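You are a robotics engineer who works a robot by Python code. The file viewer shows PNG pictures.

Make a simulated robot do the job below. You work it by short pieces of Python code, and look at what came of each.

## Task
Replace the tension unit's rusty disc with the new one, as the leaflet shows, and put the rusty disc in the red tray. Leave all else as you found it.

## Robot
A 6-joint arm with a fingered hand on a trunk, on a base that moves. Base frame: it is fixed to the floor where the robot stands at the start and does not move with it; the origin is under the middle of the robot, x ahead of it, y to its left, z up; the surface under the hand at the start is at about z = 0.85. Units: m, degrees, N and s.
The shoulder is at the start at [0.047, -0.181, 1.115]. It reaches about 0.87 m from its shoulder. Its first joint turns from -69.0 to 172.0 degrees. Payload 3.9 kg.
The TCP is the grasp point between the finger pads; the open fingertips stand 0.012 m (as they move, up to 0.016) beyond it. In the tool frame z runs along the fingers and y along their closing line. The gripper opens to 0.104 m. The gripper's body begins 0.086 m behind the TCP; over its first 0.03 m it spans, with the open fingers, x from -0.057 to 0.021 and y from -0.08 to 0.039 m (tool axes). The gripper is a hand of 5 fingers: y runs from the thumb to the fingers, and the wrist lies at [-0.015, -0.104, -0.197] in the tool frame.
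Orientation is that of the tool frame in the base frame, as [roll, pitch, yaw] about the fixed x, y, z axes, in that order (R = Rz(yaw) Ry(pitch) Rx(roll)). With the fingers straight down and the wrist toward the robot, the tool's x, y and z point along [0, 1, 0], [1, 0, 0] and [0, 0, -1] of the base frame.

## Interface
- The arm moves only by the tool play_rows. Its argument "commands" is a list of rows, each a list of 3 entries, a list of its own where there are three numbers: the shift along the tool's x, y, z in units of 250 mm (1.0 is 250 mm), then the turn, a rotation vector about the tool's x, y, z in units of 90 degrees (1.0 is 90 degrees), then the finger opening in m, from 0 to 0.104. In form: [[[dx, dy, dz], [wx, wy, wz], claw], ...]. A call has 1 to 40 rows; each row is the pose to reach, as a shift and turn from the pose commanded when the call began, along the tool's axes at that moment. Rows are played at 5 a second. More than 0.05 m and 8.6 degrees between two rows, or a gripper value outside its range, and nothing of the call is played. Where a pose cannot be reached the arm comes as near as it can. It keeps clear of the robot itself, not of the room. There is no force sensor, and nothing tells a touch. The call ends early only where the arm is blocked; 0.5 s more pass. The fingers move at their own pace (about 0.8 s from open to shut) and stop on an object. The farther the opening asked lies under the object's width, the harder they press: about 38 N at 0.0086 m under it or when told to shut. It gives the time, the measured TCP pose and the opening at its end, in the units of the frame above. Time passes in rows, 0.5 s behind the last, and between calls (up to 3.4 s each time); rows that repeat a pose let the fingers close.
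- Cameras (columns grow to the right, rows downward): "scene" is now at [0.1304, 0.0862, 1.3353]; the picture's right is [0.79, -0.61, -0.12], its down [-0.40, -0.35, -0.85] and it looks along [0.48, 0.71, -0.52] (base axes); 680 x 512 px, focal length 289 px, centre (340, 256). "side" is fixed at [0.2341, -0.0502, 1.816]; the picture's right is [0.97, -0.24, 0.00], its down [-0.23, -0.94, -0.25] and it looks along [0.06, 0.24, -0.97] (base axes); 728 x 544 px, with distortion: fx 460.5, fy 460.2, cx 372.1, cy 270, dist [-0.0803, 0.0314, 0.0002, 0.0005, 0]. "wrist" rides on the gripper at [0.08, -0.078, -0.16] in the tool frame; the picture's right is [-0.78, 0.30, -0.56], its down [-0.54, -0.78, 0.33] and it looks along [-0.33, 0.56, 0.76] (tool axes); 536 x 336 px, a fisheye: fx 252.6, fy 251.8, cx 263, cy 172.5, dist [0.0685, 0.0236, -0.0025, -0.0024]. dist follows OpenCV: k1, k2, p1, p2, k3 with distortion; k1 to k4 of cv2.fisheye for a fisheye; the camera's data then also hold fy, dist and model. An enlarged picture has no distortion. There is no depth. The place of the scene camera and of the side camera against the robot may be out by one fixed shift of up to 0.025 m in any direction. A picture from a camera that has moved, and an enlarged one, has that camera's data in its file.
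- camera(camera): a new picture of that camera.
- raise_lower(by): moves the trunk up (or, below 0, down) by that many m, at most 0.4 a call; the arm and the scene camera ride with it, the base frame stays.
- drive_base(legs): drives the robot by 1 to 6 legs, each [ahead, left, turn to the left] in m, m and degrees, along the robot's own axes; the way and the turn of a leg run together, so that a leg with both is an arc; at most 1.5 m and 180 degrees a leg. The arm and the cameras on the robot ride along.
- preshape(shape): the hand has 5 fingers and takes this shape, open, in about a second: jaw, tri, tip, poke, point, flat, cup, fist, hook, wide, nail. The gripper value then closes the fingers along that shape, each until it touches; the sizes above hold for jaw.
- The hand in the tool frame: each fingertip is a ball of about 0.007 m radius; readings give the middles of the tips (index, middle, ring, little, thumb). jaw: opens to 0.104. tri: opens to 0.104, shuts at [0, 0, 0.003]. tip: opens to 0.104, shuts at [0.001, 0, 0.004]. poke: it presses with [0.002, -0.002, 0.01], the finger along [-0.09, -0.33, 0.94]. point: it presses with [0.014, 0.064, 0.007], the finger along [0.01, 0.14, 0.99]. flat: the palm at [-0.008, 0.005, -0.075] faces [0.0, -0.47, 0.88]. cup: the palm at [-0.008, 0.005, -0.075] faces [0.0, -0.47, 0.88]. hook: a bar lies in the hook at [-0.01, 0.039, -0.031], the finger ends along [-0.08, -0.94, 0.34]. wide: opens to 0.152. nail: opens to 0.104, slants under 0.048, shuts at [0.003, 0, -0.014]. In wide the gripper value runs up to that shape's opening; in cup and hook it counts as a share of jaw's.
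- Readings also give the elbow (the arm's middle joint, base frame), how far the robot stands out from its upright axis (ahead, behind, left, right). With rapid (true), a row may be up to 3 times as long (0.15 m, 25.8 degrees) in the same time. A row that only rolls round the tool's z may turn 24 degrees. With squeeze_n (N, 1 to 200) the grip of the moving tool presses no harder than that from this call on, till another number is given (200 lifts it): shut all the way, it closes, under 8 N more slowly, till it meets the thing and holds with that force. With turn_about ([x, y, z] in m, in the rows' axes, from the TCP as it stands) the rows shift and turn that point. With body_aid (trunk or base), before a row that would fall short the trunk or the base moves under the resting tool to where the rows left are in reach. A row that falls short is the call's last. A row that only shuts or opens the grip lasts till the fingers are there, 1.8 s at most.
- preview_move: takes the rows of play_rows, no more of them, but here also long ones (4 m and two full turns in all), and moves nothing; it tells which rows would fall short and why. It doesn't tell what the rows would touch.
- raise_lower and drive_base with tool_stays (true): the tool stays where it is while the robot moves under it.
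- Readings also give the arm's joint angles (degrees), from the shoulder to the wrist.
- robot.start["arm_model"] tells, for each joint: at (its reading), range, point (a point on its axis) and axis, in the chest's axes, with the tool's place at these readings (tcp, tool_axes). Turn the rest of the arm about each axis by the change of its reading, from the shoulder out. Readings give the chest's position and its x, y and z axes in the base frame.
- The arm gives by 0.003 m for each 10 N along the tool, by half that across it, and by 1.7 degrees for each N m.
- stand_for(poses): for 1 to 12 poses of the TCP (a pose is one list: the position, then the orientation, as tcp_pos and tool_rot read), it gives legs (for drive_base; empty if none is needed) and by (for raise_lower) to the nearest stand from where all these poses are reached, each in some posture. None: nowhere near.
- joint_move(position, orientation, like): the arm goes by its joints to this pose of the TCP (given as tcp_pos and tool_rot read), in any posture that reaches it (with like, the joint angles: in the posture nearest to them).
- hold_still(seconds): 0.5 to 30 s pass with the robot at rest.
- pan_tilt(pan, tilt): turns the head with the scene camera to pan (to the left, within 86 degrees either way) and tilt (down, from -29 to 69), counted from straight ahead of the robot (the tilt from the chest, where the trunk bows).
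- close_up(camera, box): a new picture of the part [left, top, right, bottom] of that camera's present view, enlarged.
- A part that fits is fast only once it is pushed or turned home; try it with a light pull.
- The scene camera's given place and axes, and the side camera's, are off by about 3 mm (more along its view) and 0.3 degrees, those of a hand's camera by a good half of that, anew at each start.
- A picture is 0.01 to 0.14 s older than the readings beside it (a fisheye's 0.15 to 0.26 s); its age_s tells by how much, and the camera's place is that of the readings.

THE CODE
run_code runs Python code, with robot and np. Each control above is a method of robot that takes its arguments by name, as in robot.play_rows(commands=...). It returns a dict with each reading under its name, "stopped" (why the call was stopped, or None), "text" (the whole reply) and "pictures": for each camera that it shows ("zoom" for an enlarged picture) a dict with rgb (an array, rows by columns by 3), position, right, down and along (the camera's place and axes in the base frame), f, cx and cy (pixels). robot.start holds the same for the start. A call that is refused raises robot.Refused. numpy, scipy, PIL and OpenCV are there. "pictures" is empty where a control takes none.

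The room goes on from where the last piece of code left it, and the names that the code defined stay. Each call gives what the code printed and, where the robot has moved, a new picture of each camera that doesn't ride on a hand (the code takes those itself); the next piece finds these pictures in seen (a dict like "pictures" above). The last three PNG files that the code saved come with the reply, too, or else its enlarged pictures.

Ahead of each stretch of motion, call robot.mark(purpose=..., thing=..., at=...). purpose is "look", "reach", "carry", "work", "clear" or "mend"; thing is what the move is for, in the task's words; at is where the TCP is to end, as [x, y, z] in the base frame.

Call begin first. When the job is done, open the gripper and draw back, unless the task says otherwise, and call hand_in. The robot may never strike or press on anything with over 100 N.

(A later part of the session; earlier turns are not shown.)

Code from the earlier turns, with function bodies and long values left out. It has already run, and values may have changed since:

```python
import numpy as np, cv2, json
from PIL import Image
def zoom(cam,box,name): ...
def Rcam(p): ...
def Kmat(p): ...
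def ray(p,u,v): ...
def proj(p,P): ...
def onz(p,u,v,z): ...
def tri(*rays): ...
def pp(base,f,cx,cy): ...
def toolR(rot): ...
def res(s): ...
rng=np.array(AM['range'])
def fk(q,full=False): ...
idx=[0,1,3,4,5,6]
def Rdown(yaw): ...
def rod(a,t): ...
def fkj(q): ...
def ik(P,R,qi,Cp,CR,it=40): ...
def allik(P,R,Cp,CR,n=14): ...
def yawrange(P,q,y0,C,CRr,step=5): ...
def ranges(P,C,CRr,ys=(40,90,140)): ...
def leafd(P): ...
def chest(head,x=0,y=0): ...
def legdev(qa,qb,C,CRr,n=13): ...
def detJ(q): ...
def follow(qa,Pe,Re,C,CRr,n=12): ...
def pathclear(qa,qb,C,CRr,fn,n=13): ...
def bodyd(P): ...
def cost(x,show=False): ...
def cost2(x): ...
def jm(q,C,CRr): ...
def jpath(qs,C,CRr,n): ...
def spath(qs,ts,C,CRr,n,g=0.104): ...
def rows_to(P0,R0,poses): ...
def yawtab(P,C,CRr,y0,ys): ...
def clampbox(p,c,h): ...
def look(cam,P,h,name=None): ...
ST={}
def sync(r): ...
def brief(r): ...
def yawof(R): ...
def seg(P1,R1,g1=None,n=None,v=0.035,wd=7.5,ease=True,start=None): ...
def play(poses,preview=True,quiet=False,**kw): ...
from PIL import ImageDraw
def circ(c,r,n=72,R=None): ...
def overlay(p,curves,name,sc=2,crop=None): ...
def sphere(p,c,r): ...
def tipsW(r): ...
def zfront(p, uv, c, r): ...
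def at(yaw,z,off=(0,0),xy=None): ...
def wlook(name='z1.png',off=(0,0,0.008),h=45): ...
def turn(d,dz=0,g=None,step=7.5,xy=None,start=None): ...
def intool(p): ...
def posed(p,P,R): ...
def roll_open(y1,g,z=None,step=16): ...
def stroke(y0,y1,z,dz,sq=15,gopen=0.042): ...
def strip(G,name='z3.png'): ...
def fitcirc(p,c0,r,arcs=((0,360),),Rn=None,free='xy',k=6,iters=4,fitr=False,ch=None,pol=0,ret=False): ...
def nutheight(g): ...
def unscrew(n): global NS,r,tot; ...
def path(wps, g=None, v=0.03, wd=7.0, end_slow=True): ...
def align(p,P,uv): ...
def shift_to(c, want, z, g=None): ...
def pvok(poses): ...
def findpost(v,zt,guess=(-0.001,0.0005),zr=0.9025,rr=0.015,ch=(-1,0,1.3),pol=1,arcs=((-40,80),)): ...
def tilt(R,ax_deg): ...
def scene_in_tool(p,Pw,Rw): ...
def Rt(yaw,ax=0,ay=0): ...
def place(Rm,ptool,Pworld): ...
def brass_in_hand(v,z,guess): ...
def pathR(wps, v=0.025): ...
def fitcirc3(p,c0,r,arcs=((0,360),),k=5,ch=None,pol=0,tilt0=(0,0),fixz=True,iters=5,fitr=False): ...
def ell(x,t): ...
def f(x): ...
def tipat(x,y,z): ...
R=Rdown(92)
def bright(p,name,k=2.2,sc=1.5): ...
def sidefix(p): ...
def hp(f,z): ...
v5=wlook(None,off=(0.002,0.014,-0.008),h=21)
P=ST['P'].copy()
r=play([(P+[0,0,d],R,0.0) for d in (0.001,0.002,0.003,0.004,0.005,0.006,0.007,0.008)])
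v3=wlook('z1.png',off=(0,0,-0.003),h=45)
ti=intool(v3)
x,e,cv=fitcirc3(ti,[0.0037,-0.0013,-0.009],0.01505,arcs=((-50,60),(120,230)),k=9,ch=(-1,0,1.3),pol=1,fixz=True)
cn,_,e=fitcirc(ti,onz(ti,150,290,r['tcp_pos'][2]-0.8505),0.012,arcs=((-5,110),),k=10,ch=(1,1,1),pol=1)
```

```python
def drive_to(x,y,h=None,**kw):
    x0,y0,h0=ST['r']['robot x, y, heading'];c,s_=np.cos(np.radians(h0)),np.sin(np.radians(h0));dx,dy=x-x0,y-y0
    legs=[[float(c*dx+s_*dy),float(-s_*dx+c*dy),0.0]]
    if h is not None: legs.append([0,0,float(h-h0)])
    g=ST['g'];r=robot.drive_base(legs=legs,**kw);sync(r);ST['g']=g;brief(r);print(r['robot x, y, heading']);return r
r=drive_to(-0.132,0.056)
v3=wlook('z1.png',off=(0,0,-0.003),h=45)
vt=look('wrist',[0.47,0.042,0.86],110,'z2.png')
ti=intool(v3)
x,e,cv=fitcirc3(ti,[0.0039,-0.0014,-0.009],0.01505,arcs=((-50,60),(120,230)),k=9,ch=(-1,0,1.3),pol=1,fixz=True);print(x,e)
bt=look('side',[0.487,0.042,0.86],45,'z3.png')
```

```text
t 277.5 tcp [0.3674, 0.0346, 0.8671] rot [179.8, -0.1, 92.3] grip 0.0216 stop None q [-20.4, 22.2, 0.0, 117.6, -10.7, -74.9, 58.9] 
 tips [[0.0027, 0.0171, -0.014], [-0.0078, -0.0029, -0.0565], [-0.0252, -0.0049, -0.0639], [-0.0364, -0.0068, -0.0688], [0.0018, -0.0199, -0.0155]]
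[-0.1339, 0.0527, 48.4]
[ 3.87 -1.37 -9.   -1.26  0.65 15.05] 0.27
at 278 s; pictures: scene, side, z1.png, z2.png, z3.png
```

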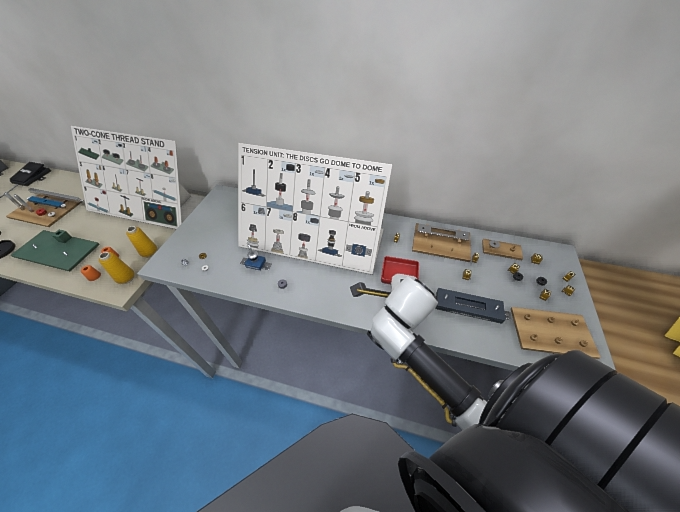

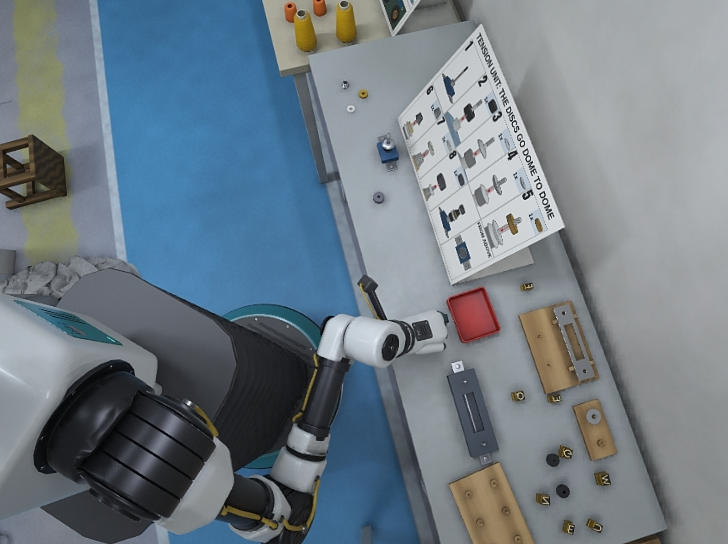

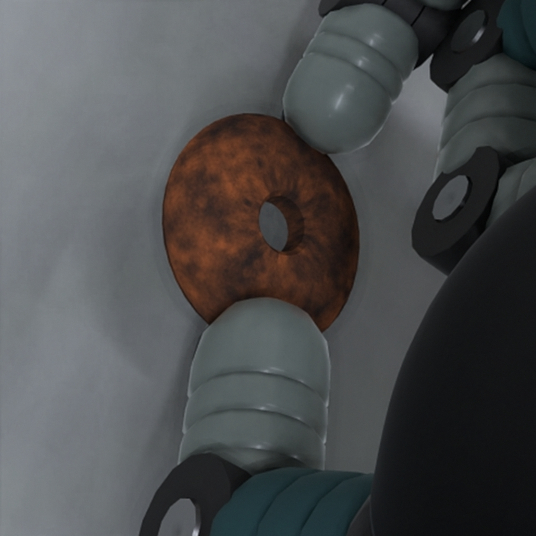

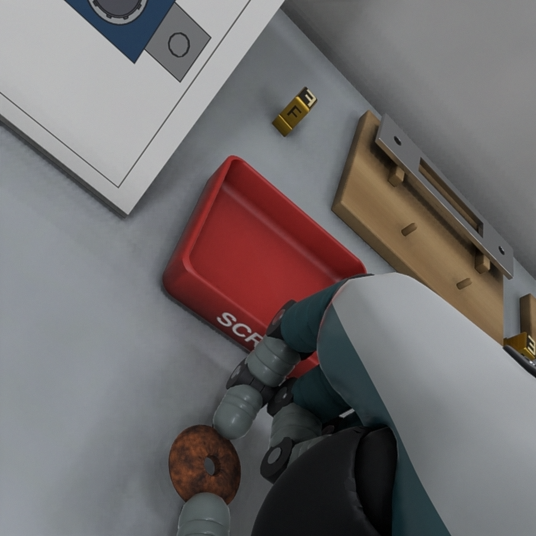

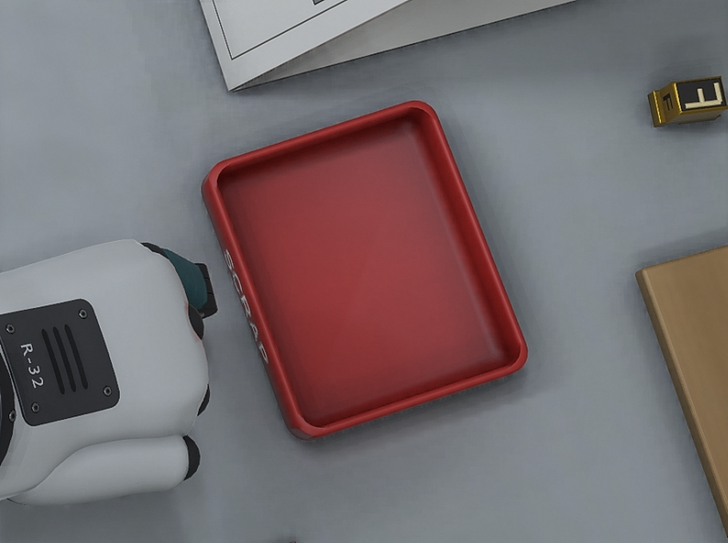

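```python
c1=tri(ray(vt,231,157),ray(bt,424,104));c2=tri(ray(vt,184,262),ray(bt,214,172));print(c1,c2)
zr=(c1[0][2]+c2[0][2])/2
cs=[onz(bt,u,v,zr) for u,v in ((214,172),(424,104),(523,361),(308,431))];print(cs,np.mean(cs,0))
TC=np.mean(cs,0)
R=Rdown(92)
Pt=place(R,[0.0035,-0.001,0],[TC[0],TC[1],zr-0.006+0.0005]);print(Pt)
assert 0.864<zr<0.878
r=play(pathR([([0.385,0.037,zr+0.006],R,0.0),([Pt[0]-0.01,Pt[1],zr+0.007],R,0.0),(Pt,R,0.0)],v=0.02))
v3=wlook('z1.png',off=(0,0,0.0),h=90)
```

```text
(array([0.5226, 0.0893, 0.8714]), [0.0029, 0.0029]) (array([0.443 , 0.0839, 0.8736]), [0.0026, 0.0026])
[array([0.4443, 0.0864, 0.8725]), array([0.5231, 0.0919, 0.8725]), array([ 0.529 , -0.0029,  0.8725]), array([ 0.4502, -0.0079,  0.8725])] [0.4867 0.0419 0.8725]
[0.4878 0.0384 0.867 ]
t 281.0 tcp [0.4873, 0.0401, 0.8688] rot [180.0, 0.0, 91.7] grip 0.0215 stop None q [-5.6, 32.4, 0.0, 99.0, 1.9, -69.6, 56.4] 
 tips [[0.0027, 0.0171, -0.014], [-0.0078, -0.0029, -0.0565], [-0.0252, -0.0049, -0.0639], [-0.0364, -0.0068, -0.0688], [0.0018, -0.0199, -0.0155]]
at 281 s; pictures: scene, side, z1.png
```

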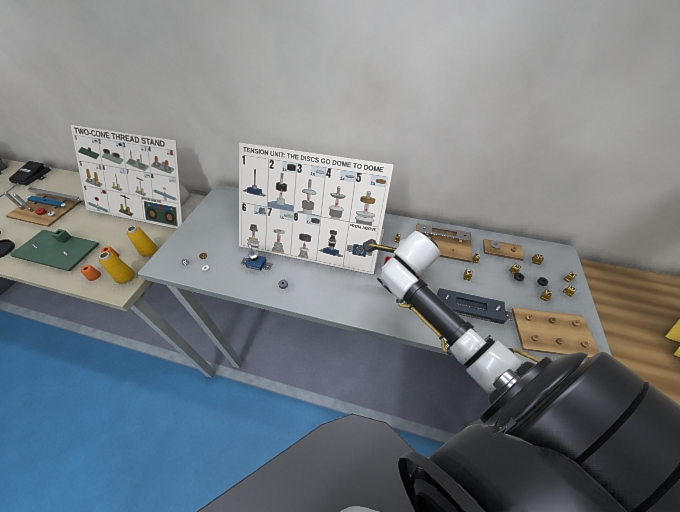

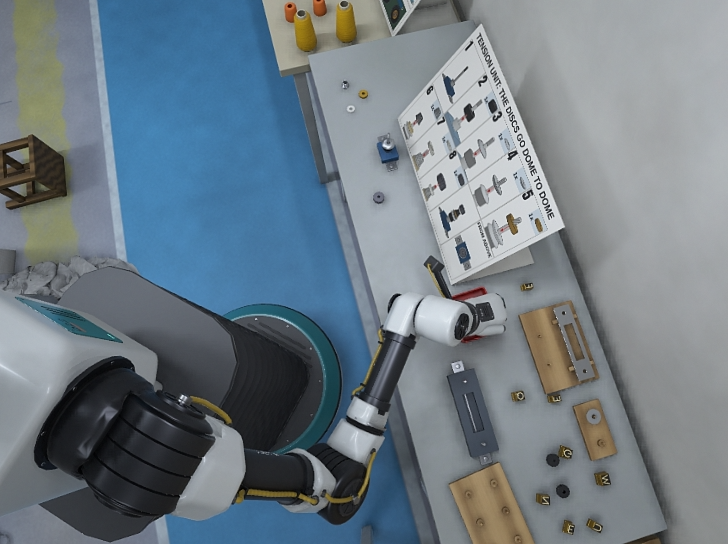

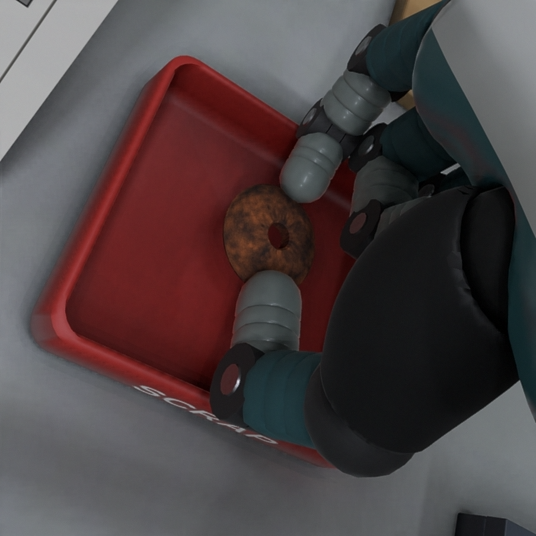

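```python
P=ST['P']-[0,0,0.002]
r=play([(P,R,0.0)],quiet=True)
robot.mark(purpose='clear',thing='rusty disc',at=[0.48,0.03,0.93])
r=play([(P,R,0.037)]+seg([0.47,0.025,0.945],Rdown(100),0.040,n=5,start=(P,R,0.037)))
v3=look('wrist',[0.487,0.042,0.855],60,'z1.png')
ND=np.array([0.6625,-0.2165])
for (x,y,h) in ((0,0,12),(0,-0.05,15),(0,-0.05,20),(-0.01,-0.1,22),(0.0,-0.1,28)):
    Cx,CRx=chest(h,x,y)
    print(x,y,h,[ (lambda a:(a[0][idx].round(0).tolist(),a[1]<1e-3))(ik([*ND,z],Rdown(78),[25,15,0,70,0,-70,30.],Cx,CRx)) for z in (0.86,0.93)])
```

```text
t 284.2 tcp [0.4713, 0.0269, 0.9473] rot [-179.9, -0.1, 100.1] grip 0.04 stop None q [-18.0, 55.0, 0.0, 116.5, 17.7, -70.6, 66.0] 
 tips [[0.0007, 0.0273, -0.0133], [-0.0079, -0.004, -0.0467], [-0.0249, -0.0075, -0.0557], [-0.0355, -0.0082, -0.0618], [0.0018, -0.0288, -0.015]]
0 0 12 [([31.0, 9.0, 60.0, -6.0, -56.0, 24.0], np.True_), ([32.0, 10.0, 71.0, -5.0, -69.0, 22.0], np.True_)]
0 -0.05 15 [([30.0, 7.0, 62.0, -11.0, -58.0, 28.0], np.True_), ([31.0, 7.0, 74.0, -9.0, -71.0, 26.0], np.True_)]
0 -0.05 20 [([25.0, 12.0, 68.0, -7.0, -61.0, 32.0], np.True_), ([26.0, 14.0, 79.0, -5.0, -73.0, 29.0], np.True_)]
-0.01 -0.1 22 [([28.0, 9.0, 64.0, -13.0, -61.0, 35.0], np.True_), ([29.0, 10.0, 76.0, -10.0, -73.0, 32.0], np.True_)]
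0.0 -0.1 28 [([20.0, 16.0, 74.0, -8.0, -65.0, 40.0], np.True_), ([21.0, 18.0, 85.0, -5.0, -77.0, 38.0], np.True_)]
at 284 s; pictures: scene, side, z1.png
```

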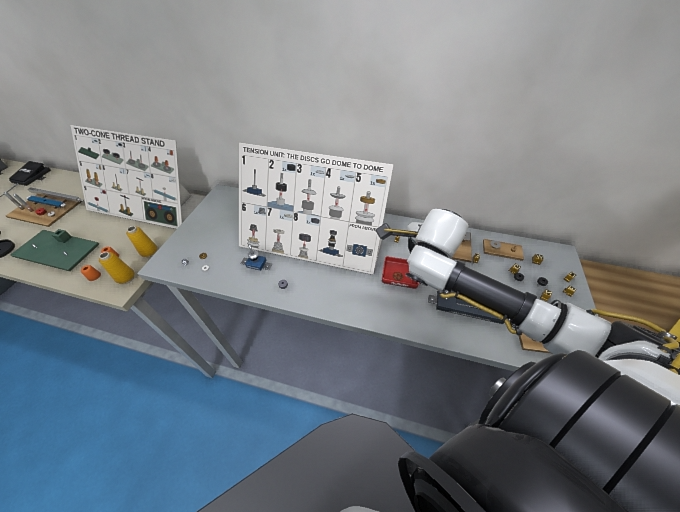

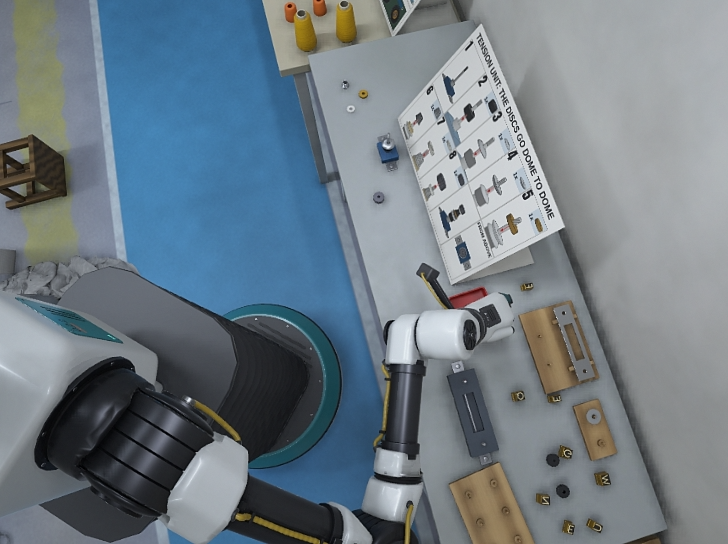

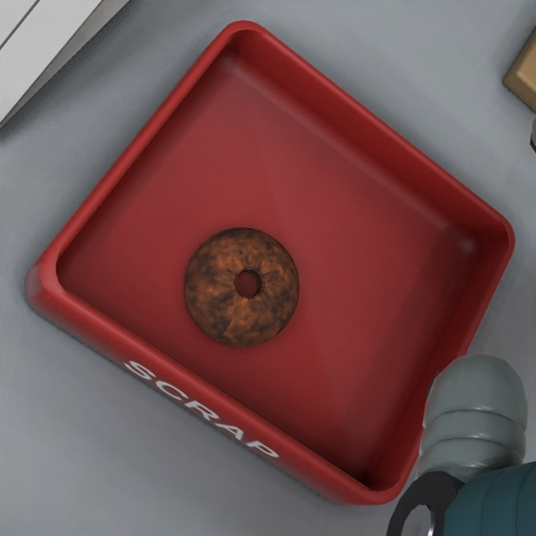

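```python
import inspect
r=ST['r']
for k in r:
    if k not in('pictures','text'): print(k,r[k])
ps=robot.camera(camera='scene')['pictures']['scene'];Image.fromarray(ps['rgb']).save('a.png')
pd=robot.camera(camera='side')['pictures']['side'];Image.fromarray(pd['rgb']).save('b.png')
z=look('scene',[0.6625,-0.2165,0.87],40,'c.png')
```

```text
stopped None
time 284.2
tcp_pos [0.4713, 0.0269, 0.9473]
tool_rot [-179.9, -0.1, 100.1]
grip_width 0.04
shape nail
fingertips [[0.0007, 0.0273, -0.0133], [-0.0079, -0.004, -0.0467], [-0.0249, -0.0075, -0.0557], [-0.0355, -0.0082, -0.0618], [0.0018, -0.0288, -0.015]]
joint angles [-18.0, 55.0, 0.0, 116.5, 17.7, -70.6, 66.0]
elbow [0.1937, -0.2643, 1.1427]
joints allow a turn about the tool's z of [60.0, -10.0]
trunk travel left (down, up) [-0.435, 0.023]
robot x, y, heading [-0.1294, 0.0562, 48.2]
stands out [0.439, 0.309, 0.284, 0.535]
chest position [-0.1487, 0.028, 1.3313]
chest axes [[0.6654, 0.7465, -0.0017], [-0.7464, 0.6654, 0.0038], [0.0039, -0.0013, 1.0]]
head pan, tilt [-32.1, 50.0]
at 284 s; pictures: a.png, b.png, c.png
```

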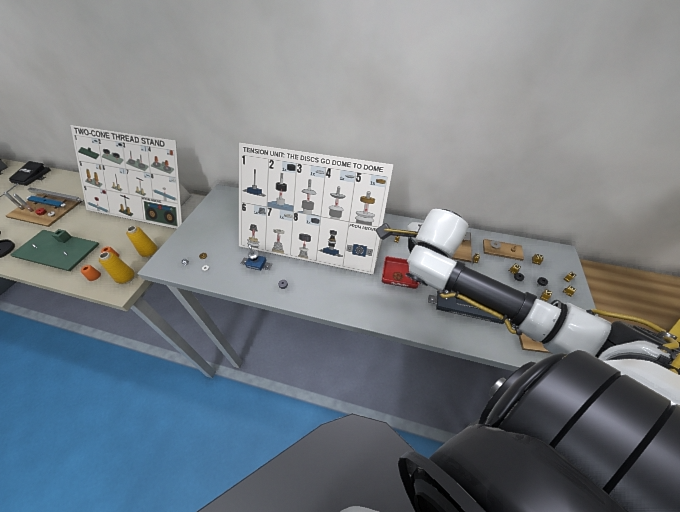

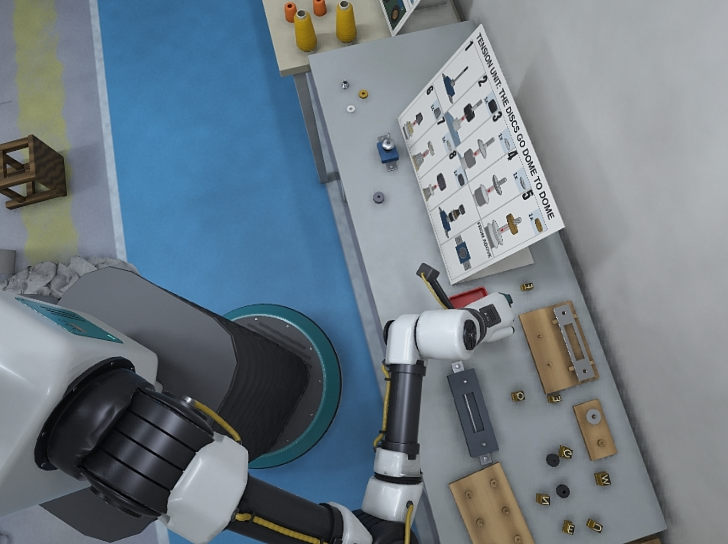

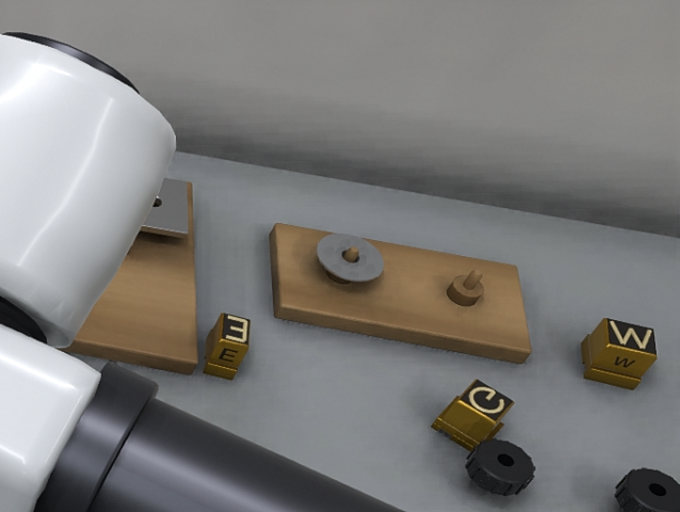

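```python
z1=look('scene',[0.6625,-0.2165,0.868],14,'a.png')
z2=look('side',[0.6625,-0.2165,0.868],20,'b.png')
z3=look('scene',[0.5,0.32,1.0],90,'c.png')
print(z1['position'],z1['along'],z2['position'])
import __main__
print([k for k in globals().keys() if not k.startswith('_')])
```

```text
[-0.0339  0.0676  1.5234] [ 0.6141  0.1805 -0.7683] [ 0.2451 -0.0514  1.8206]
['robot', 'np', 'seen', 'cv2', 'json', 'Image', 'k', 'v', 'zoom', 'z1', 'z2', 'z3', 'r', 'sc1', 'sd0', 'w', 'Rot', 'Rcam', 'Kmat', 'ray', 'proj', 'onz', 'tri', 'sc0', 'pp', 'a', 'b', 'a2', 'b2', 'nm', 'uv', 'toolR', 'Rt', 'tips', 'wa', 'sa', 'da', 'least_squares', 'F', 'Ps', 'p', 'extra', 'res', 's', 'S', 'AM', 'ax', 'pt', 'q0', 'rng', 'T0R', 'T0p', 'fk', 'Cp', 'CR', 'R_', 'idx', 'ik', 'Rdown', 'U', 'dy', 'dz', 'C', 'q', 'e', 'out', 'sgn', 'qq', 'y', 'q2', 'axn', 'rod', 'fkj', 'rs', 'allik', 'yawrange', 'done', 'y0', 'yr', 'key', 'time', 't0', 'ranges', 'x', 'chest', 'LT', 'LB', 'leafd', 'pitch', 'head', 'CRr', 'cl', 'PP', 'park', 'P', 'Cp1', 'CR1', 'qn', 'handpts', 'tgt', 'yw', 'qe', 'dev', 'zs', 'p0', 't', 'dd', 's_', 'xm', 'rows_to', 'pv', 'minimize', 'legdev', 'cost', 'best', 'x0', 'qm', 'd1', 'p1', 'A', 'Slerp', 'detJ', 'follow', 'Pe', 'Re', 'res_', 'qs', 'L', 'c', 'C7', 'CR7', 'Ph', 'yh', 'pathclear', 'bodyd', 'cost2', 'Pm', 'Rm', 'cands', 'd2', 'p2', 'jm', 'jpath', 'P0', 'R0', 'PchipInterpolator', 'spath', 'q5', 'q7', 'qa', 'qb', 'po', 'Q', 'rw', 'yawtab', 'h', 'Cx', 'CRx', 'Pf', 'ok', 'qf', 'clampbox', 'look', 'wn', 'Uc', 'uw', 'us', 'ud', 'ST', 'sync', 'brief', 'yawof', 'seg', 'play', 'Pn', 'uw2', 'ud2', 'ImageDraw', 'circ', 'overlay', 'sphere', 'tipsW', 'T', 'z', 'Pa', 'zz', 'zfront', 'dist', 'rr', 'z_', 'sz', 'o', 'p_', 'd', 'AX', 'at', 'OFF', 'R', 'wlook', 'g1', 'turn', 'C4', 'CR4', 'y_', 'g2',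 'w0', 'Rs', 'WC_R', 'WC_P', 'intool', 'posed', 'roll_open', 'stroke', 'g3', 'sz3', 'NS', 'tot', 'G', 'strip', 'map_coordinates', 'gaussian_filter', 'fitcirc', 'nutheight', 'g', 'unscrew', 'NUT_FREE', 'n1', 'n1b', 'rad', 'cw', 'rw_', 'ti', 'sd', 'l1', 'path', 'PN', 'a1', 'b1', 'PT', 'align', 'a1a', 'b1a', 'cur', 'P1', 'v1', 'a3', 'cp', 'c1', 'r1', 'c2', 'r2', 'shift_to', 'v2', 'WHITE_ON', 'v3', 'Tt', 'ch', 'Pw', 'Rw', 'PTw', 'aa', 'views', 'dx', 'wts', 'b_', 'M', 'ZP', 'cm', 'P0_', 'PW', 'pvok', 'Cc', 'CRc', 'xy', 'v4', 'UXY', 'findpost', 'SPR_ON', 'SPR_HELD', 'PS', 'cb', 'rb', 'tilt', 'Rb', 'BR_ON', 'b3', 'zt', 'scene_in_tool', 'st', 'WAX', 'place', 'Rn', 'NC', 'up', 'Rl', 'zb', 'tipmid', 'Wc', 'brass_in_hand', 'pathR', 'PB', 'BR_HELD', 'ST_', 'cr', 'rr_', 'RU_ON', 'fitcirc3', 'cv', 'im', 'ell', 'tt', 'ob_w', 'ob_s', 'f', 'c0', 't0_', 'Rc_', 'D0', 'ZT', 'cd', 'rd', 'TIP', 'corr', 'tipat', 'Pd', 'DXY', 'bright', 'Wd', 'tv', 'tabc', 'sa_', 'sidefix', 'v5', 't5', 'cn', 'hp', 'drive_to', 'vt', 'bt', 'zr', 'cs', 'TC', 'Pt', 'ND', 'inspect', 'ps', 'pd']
at 284 s; pictures: a.png, b.png, c.png
```

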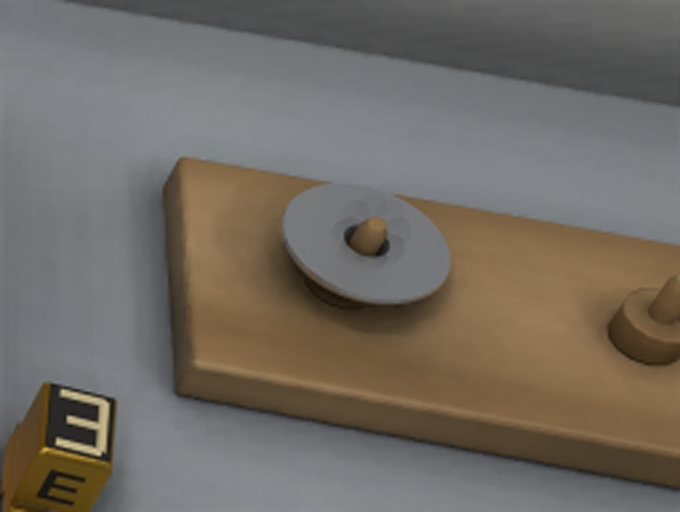

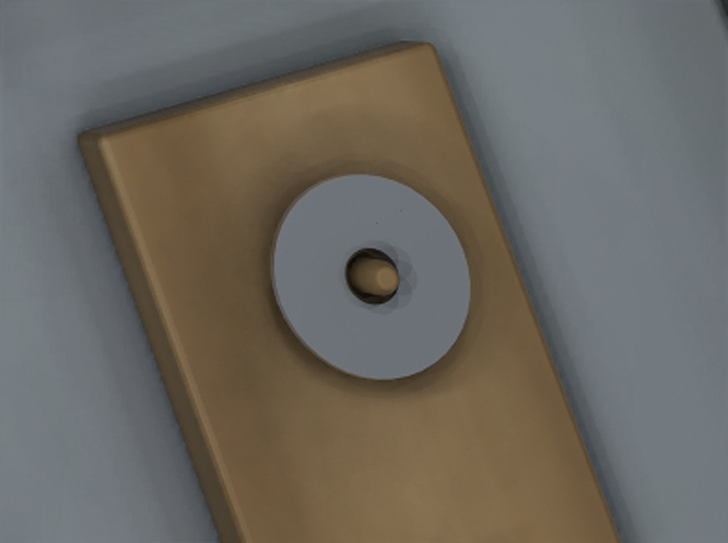

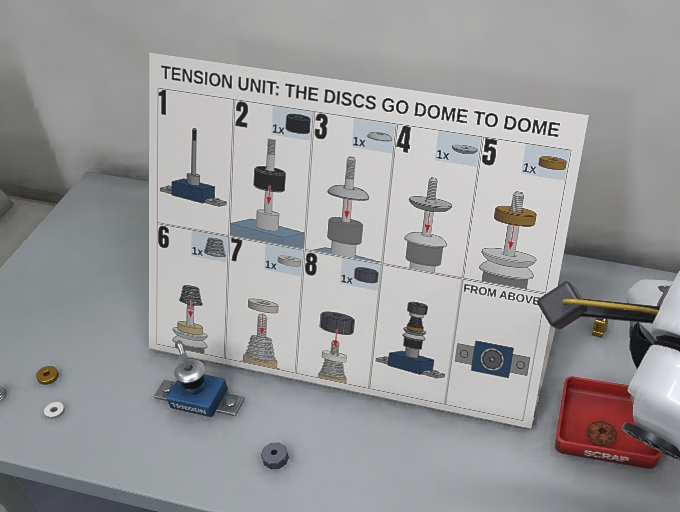

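```python
ims=[]
for n_ in ['v5','t5','vt','bt','zr','tv','sa_','Wd','cn','hp','cs','TC','Pt','TIP','DXY','tabc']:
    o_=globals()[n_]
    if isinstance(o_,dict) and 'rgb' in o_:
        print(n_,'pic',o_['rgb'].shape,np.round(o_['position'],3));ims.append((n_,o_))
    else: print(n_,str(o_)[:300])
W=Image.new('RGB',(3*540,2*400))
for i,(n_,o_) in enumerate(ims[:6]):
    im=Image.fromarray(o_['rgb']);im.thumbnail((540,400));ImageDraw.Draw(im).text((5,5),n_,fill='red');W.paste(im,((i%3)*540,(i//3)*400))
W.save('a.png')
wz=wlook('b.png',off=(0,0,-0.01),h=60)
```

```text
v5 pic (536, 536, 3) [0.28  0.42  1.019]
t5 pic (536, 536, 3) [ 0.08  -0.078 -0.16 ]
vt pic (536, 536, 3) [0.287 0.112 1.028]
bt pic (543, 728, 3) [ 0.245 -0.051  1.821]
zr 0.8725053145424598
tv pic (536, 536, 3) [0.292 0.45  1.029]
sa_ pic (543, 728, 3) [ 0.245 -0.051  1.821]
Wd [0.3791 0.3728 0.8515]
cn [ 0.0063 -0.0037  0.0167]
hp <function hp at 0x7f5a327c3420>
cs [array([0.4443, 0.0864, 0.8725]), array([0.5231, 0.0919, 0.8725]), array([ 0.529 , -0.0029,  0.8725]), array([ 0.4502, -0.0079,  0.8725])]
TC [0.4867 0.0419 0.8725]
Pt [0.4878 0.0384 0.867 ]
TIP [ 0.014   0.0663 -0.0018]
DXY [0.372 0.378]
tabc [0.396  0.4053 0.8535]
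at 284 s; pictures: a.png, b.png
```

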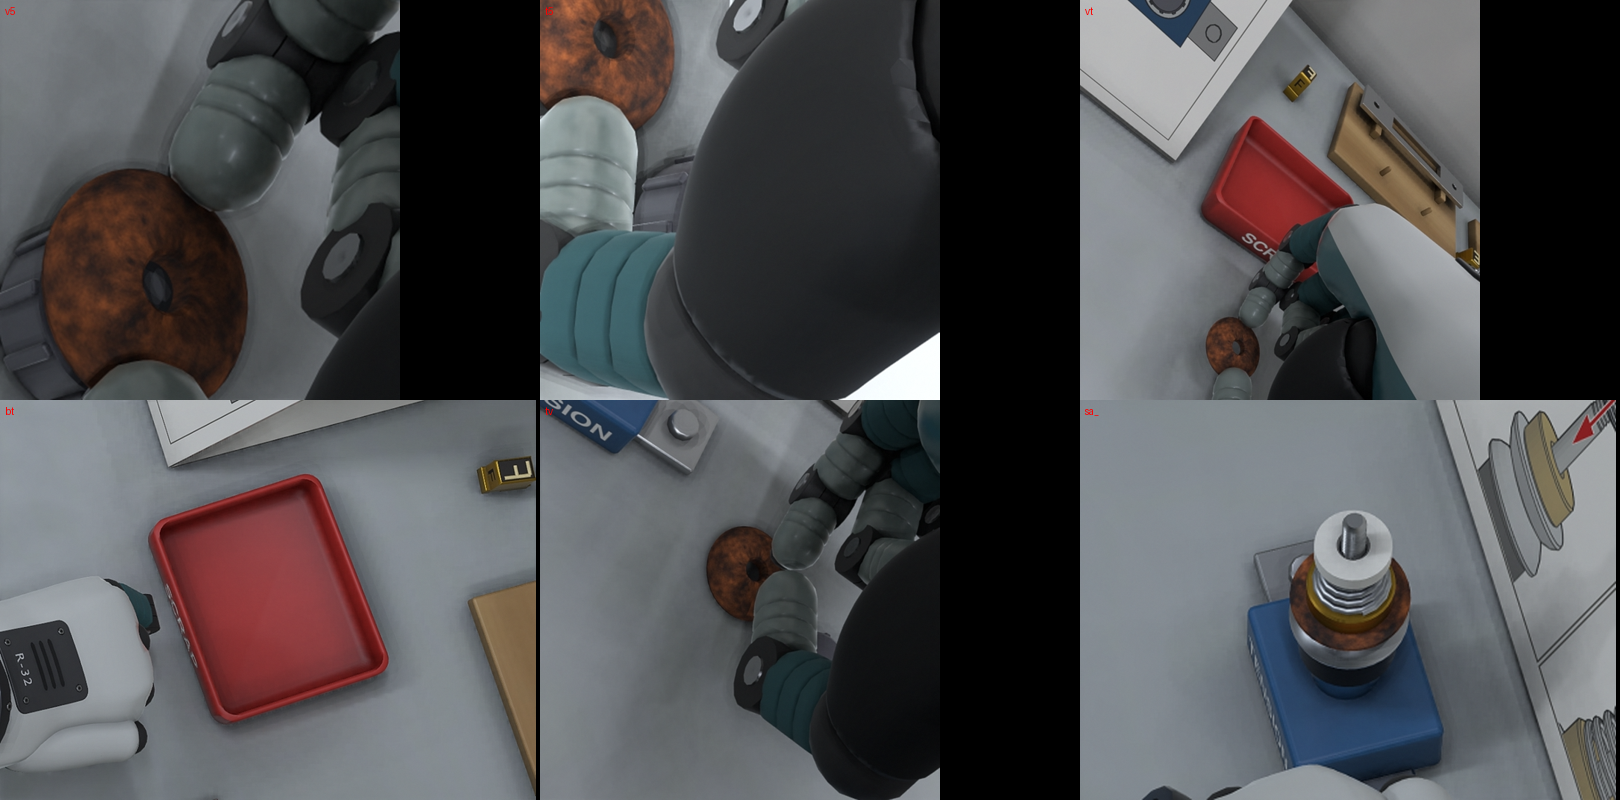

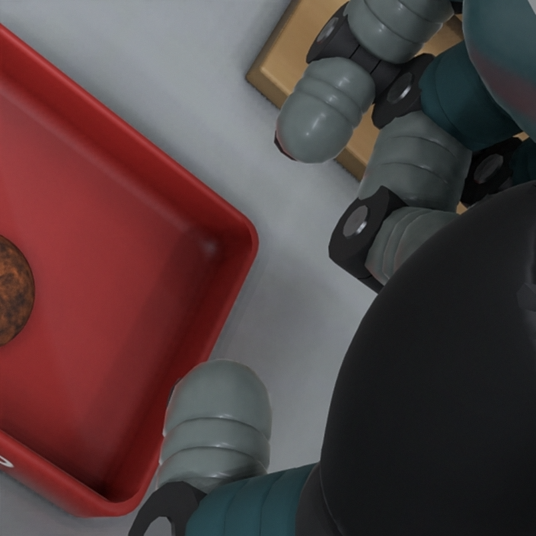

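```python
for n_ in ['v5','vt']:
    t_=intool(globals()[n_])
    print(n_,t_['f'],t_['cx'],t_['cy'])
    for z0 in (-0.012,-0.009,-0.006):
        uv0={'v5':(146*536/400,290*536/400),'vt':((1232-1080)*536/400,348*536/400)}[n_]
        c0=onz(t_,*uv0,z0)
        x,e,cv=fitcirc3(t_,c0,0.015,arcs=((-65,65),(115,245)),ch=(1,0,-1),pol=-1,k=10 if n_=='v5' else 5,fixz=False)
        print(z0,x,e)
    overlay(t_,[cv],'a.png' if n_=='v5' else 'b.png')
for psi in (70,77,85,95):
    print(psi,robot.stand_for(poses=[[0.6625,-0.2165,0.86,180,0,psi],[0.6625,-0.2165,0.95,180,0,psi]])['text'][:300])
    po=seg([0.6625,-0.2165,0.95],Rdown(psi))
    po+=seg([0.6625,-0.2165,0.86],Rdown(psi),start=po[-1])
    print(robot.preview_move(commands=rows_to(ST['P'],ST['R'],po))['text'][:500])
```

```text
v5 1999.5 227.5 47.2
-0.012 [  4.24  -1.9  -10.11  -1.34   0.96  15.  ] 0.35
-0.009 [  4.31  -1.99 -10.26  -1.25   1.01  15.  ] 0.31
-0.006 [  4.25  -1.91 -10.13  -1.37   0.99  15.  ] 0.33
vt 524.5 213.8 377.8
-0.012 [ 4.04 -1.34 -9.15 -0.65  0.72 15.  ] 0.24
-0.009 [ 3.82 -1.07 -8.67 -0.65  0.36 15.  ] 0.24
-0.006 [ 3.72 -0.94 -8.45 -0.64  0.21 15.  ] 0.26
70 legs: [[-0.075, -0.15, 0.0]]
by: -0.1
would fall short: row 4, 5, 6, 7, 8, 9, 10, 11, 12, 13 (row 4: the arm can't take that pose from this posture; short by 0.031 m and 3.0 degrees; another posture of the arm reaches the last pose; with body_aid the robot looks for a place from which the rows are in reach)
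fingertips at the last pose, as now bent (base frame): [[0.689, -0.223, 0.875], [0.657, -0.221, 0.909], [0.648, -0.236, 0.918], [0.643, -0.246, 0.924], [0.638, -0.204, 0.877]]
77 legs: [[-0.075, -0.225, 0.0]]
by: 0.0
would fall short: row 3, 4, 5, 6, 7, 8, 9, 10, 11, 12, 13, 14 (row 3: the arm can't take that pose from this posture; short by 0.008 m and 1.0 degrees; another posture of the arm reaches the last pose; with body_aid the robot looks for a place from which the rows are in reach)
fingertips at the last pose, as now bent (base frame): [[0.69, -0.22, 0.875], [0.658, -0.222, 0.909], [0.651, -0.238, 0.918], [0.647, -0.248, 0.924], [0.636, -0.207, 0.877]]
85 legs: [[-0.075, -0.225, 0.0]]
by: 0.0
would fall short: row 3, 4, 5, 6, 7, 8, 9, 10, 11, 12, 13, 14, 15 (row 3: the arm can't take that pose from this posture; short by 0.014 m and 1.0 degrees; another posture of the arm reaches the last pose; with body_aid the robot looks for a place from which the rows are in reach)
fingertips at the last pose, as now bent (base frame): [[0.69, -0.217, 0.875], [0.659, -0.223, 0.909], [0.654, -0.239, 0.918], [0.652, -0.25, 0.924], [0.635, -0.211, 0.877]]
95 legs: [[-0.075, -0.225, 0.0]]
by: 0.0
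would fall short: row 3, 4, 5, 6, 7, 8, 9, 10, 11, 12, 13, 14, 15, 16 (row 3: the arm can't take that pose from this posture; short by 0.019 m and 0.0 degrees; another posture of the arm reaches the last pose; with body_aid the robot looks for a place from which the rows are in reach)
fingertips at the last pose, as now bent (base frame): [[0.69, -0.212, 0.875], [0.66, -0.223, 0.909], [0.658, -0.241, 0.918], [0.658, -0.252, 0.924], [0.635, -0.216, 0.877]]
at 284 s; pictures: scene, side, a.png, b.png
```

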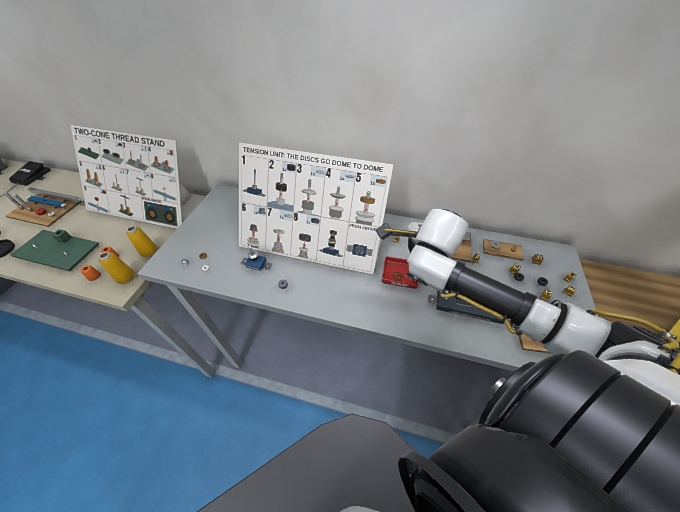

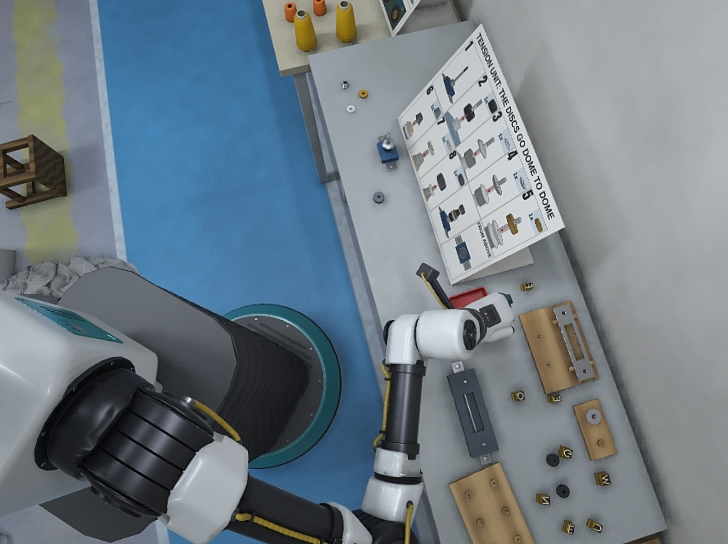

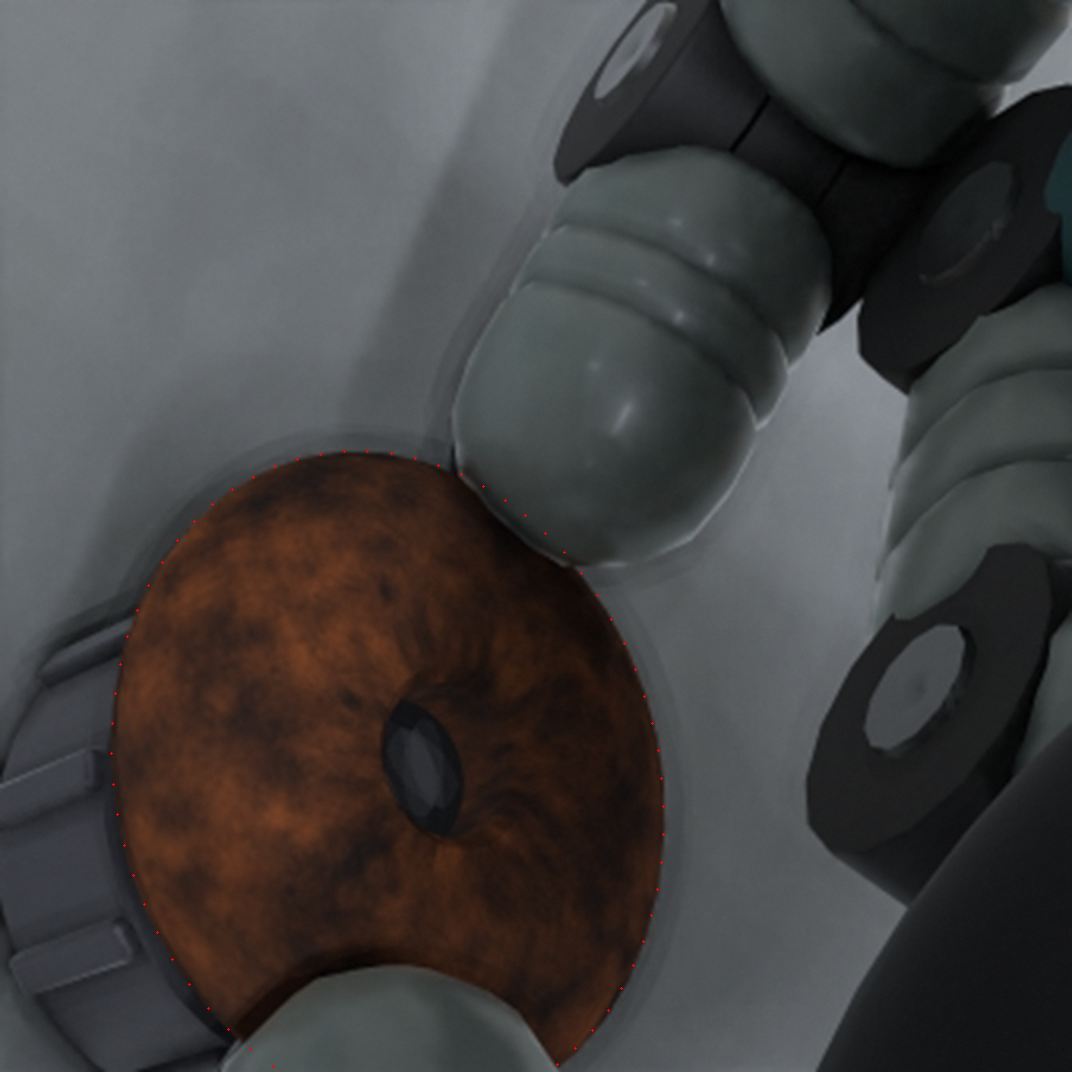

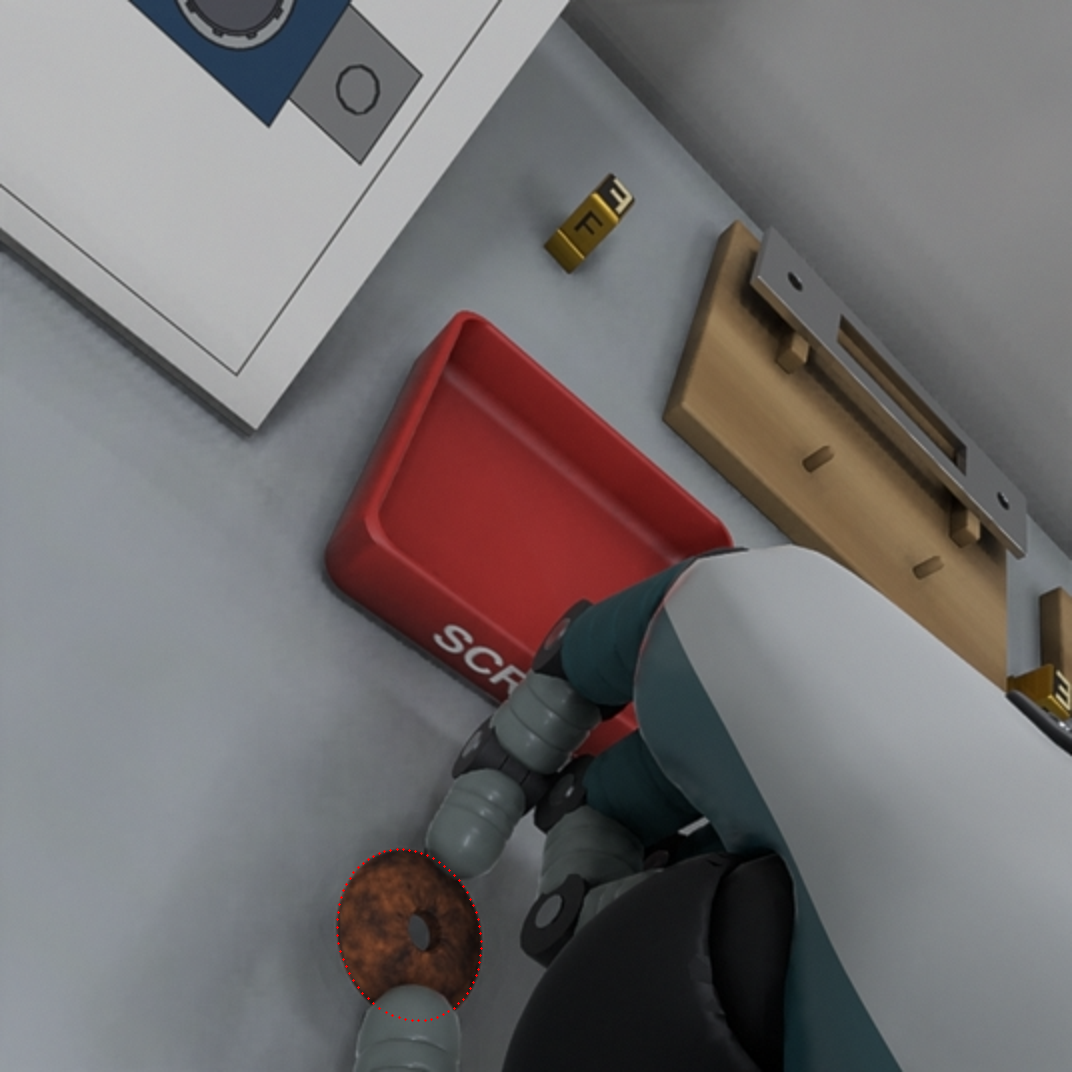

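```python
r=ST['r'];qc=np.array(r['joint angles'],float)
print(rng.T,idx)
Cc_,CRc_=chest(48.2,-0.1294,0.0562);print(Cc_,r['chest position'])
q_,n_=ik(ST['P'],ST['R'],qc,Cc_,CRc_);print(q_.round(1),n_)
res=[]
for h in (48,40,32,24,16):
  for x in (-0.08,-0.04,0.0):
    for y in (0.05,-0.02,-0.1,-0.18,-0.26):
      Cc_,CRc_=chest(h,x,y)
      for psi in (60,70,80,90,100,110):
        q1,n1_=ik([0.6625,-0.2165,0.86],Rdown(psi),qc,Cc_,CRc_,it=60)
        if n1_>1e-3: continue
        q2,n2_=ik([0.6625,-0.2165,0.95],Rdown(psi),q1,Cc_,CRc_,it=60)
        if n2_>1e-3: continue
        m=min((np.minimum(q-rng[:,0],rng[:,1]-q)[idx]).min() for q in (q1,q2))
        res.append((h,x,y,psi,round(m,1),q1.round(0),q2.round(0)))
for h in (48,40,32,24,16):
    rs_=sorted([a for a in res if a[0]==h],key=lambda a:-a[4])[:6]
    for a in rs_: print(a)
```

```text
[[ -66.  -23.    0.    2. -164. -115. -172.]
 [ 170.  147.    0.  144.  164.  115.  172.]] [0, 1, 3, 4, 5, 6]
[-0.1453  0.031   1.3297] [-0.1487, 0.028, 1.3313]
[-19.5  56.2   0.  116.3  17.9 -69.2  67.4] 1.876193623279129e-07
(48, -0.08, -0.1, 100, np.float64(57.9), array([  3.,  48.,   0.,  71.,  29., -47.,  33.]), array([ -6.,  63.,   0.,  86.,  38., -53.,  45.]))
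(48, -0.08, -0.1, 110, np.float64(57.8), array([  2.,  50.,   0.,  71.,  40., -44.,  19.]), array([ -8.,  66.,   0.,  85.,  48., -47.,  33.]))
(48, -0.08, -0.1, 90, np.float64(54.4), array([  4.,  45.,   0.,  71.,  20., -52.,  45.]), array([ -2.,  59.,   0.,  86.,  30., -61.,  53.]))
(48, -0.08, -0.18, 110, np.float64(53.3), array([ 13.,  40.,   0.,  69.,  27., -51.,  19.]), array([ 10.,  49.,   0.,  83.,  33., -62.,  26.]))
(48, -0.08, -0.02, 70, np.float64(51.0), array([ -1.,  50.,   0.,  69.,  18., -56.,  66.]), array([-15.,  69.,   0.,  85.,  32., -61.,  79.]))
(48, -0.04, -0.18, 110, np.float64(49.6), array([  3.,  41.,   0.,  81.,  25., -52.,  28.]), array([ -1.,  53.,   0.,  94.,  32., -61.,  37.]))
(40, -0.08, -0.02, 100, np.float64(59.4), array([ 12.,  45.,   0.,  63.,  35., -47.,  16.]), array([  6.,  56.,   0.,  79.,  40., -56.,  25.]))
(40, -0.08, -0.02, 110, np.float64(59.1), array([ 13.,  47.,   0.,  61.,  46., -46.,  -1.]), array([  7.,  58.,   0.,  77.,  51., -53.,  11.]))
(40, -0.08, 0.05, 80, np.float64(58.3), array([  9.,  48.,   0.,  60.,  25., -47.,  39.]), array([  0.,  61.,   0.,  77.,  34., -56.,  48.]))
(40, -0.08, 0.05, 90, np.float64(58.1), array([  8.,  50.,   0.,  60.,  36., -43.,  25.]), array([ -3.,  64.,   0.,  77.,  43., -50.,  37.]))
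(40, -0.08, 0.05, 100, np.float64(56.3), array([  8.,  52.,   0.,  58.,  48., -42.,   8.]), array([ -4.,  66.,   0.,  75.,  54., -45.,  23.]))
(40, -0.08, -0.02, 90, np.float64(54.8), array([ 12.,  43.,   0.,  64.,  24., -49.,  30.]), array([  8.,  53.,   0.,  79.,  31., -60.,  37.]))
(32, -0.04, 0.05, 110, np.float64(60.3), array([ 13.,  46.,   0.,  64.,  49., -48.,  -9.]), array([  8.,  56.,   0.,  79.,  53., -55.,   4.]))
(32, -0.04, 0.05, 100, np.float64(58.7), array([ 12.,  44.,   0.,  67.,  38., -48.,   8.]), array([  7.,  55.,   0.,  81.,  43., -56.,  18.]))
(32, -0.04, 0.05, 90, np.float64(55.0), array([ 11.,  42.,   0.,  68.,  27., -50.,  23.]), array([  8.,  52.,   0.,  82.,  34., -60.,  30.]))
(32, 0.0, 0.05, 110, np.float64(52.8), array([ -1.,  50.,   0.,  78.,  49., -45.,   3.]), array([-10.,  67.,   0.,  91.,  56., -44.,  19.]))
(32, -0.04, -0.02, 110, np.float64(52.7), array([ 16.,  38.,   0.,  69.,  37., -52.,  -1.]), array([ 14.,  46.,   0.,  83.,  41., -62.,   7.]))
(32, -0.08, -0.02, 100, np.float64(51.6), array([ 28.,  33.,   0.,  54.,  27., -49.,   4.]), array([ 26.,  39.,   0.,  70.,  29., -63.,  10.]))
(24, 0.0, 0.05, 110, np.float64(51.4), array([ 16.,  37.,   0.,  71.,  41., -54.,  -9.]), array([ 15.,  45.,   0.,  85.,  44., -64.,   0.]))
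(24, -0.04, 0.05, 100, np.float64(50.2), array([ 27.,  32.,   0.,  58.,  31., -52.,  -3.]), array([ 25.,  38.,   0.,  73.,  32., -65.,   4.]))
(24, -0.04, 0.05, 110, np.float64(50.2), array([ 29.,  34.,   0.,  54.,  41., -53., -19.]), array([ 27.,  40.,   0.,  71.,  41., -65.,  -9.]))
(24, 0.0, 0.05, 100, np.float64(50.1), array([ 15.,  35.,   0.,  73.,  31., -54.,   5.]), array([ 14.,  43.,   0.,  86.,  35., -65.,  12.]))
(24, -0.04, 0.05, 90, np.float64(48.9), array([ 26.,  30.,   0.,  59.,  20., -52.,  11.]), array([ 25.,  36.,   0.,  74.,  23., -66.,  16.]))
(24, 0.0, 0.05, 90, np.float64(47.3), array([ 15.,  33.,   0.,  73.,  21., -55.,  19.]), array([ 14.,  40.,   0.,  87.,  25., -68.,  23.]))
(16, 0.0, 0.05, 100, np.float64(45.1), array([ 27.,  24.,   0.,  64.,  24., -56.,  -5.]), array([ 27.,  28.,   0.,  78.,  26., -70.,   0.]))
(16, 0.0, 0.05, 110, np.float64(44.8), array([ 29.,  26.,   0.,  62.,  34., -57., -19.]), array([ 29.,  30.,   0.,  76.,  35., -70., -11.]))
(16, 0.0, 0.05, 90, np.float64(44.4), array([ 26.,  22.,   0.,  65.,  15., -56.,   8.]), array([ 27.,  26.,   0.,  79.,  17., -71.,  11.]))
(16, -0.04, 0.05, 100, np.float64(43.5), array([ 39.,  22.,   0.,  45.,  24., -50., -12.]), array([ 37.,  25.,   0.,  64.,  24., -66.,  -6.]))
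(16, -0.04, 0.05, 90, np.float64(43.2), array([ 37.,  20.,   0.,  47.,  14., -50.,   3.]), array([ 36.,  23.,   0.,  65.,  15., -66.,   6.]))
(16, 0.0, 0.05, 80, np.float64(42.6), array([ 26.,  20.,   0.,  64.,   5., -57.,  21.]), array([ 27.,  23.,   0.,  78.,   8., -72.,  21.]))
at 284 s; pictures: none, as the robot has not moved
```

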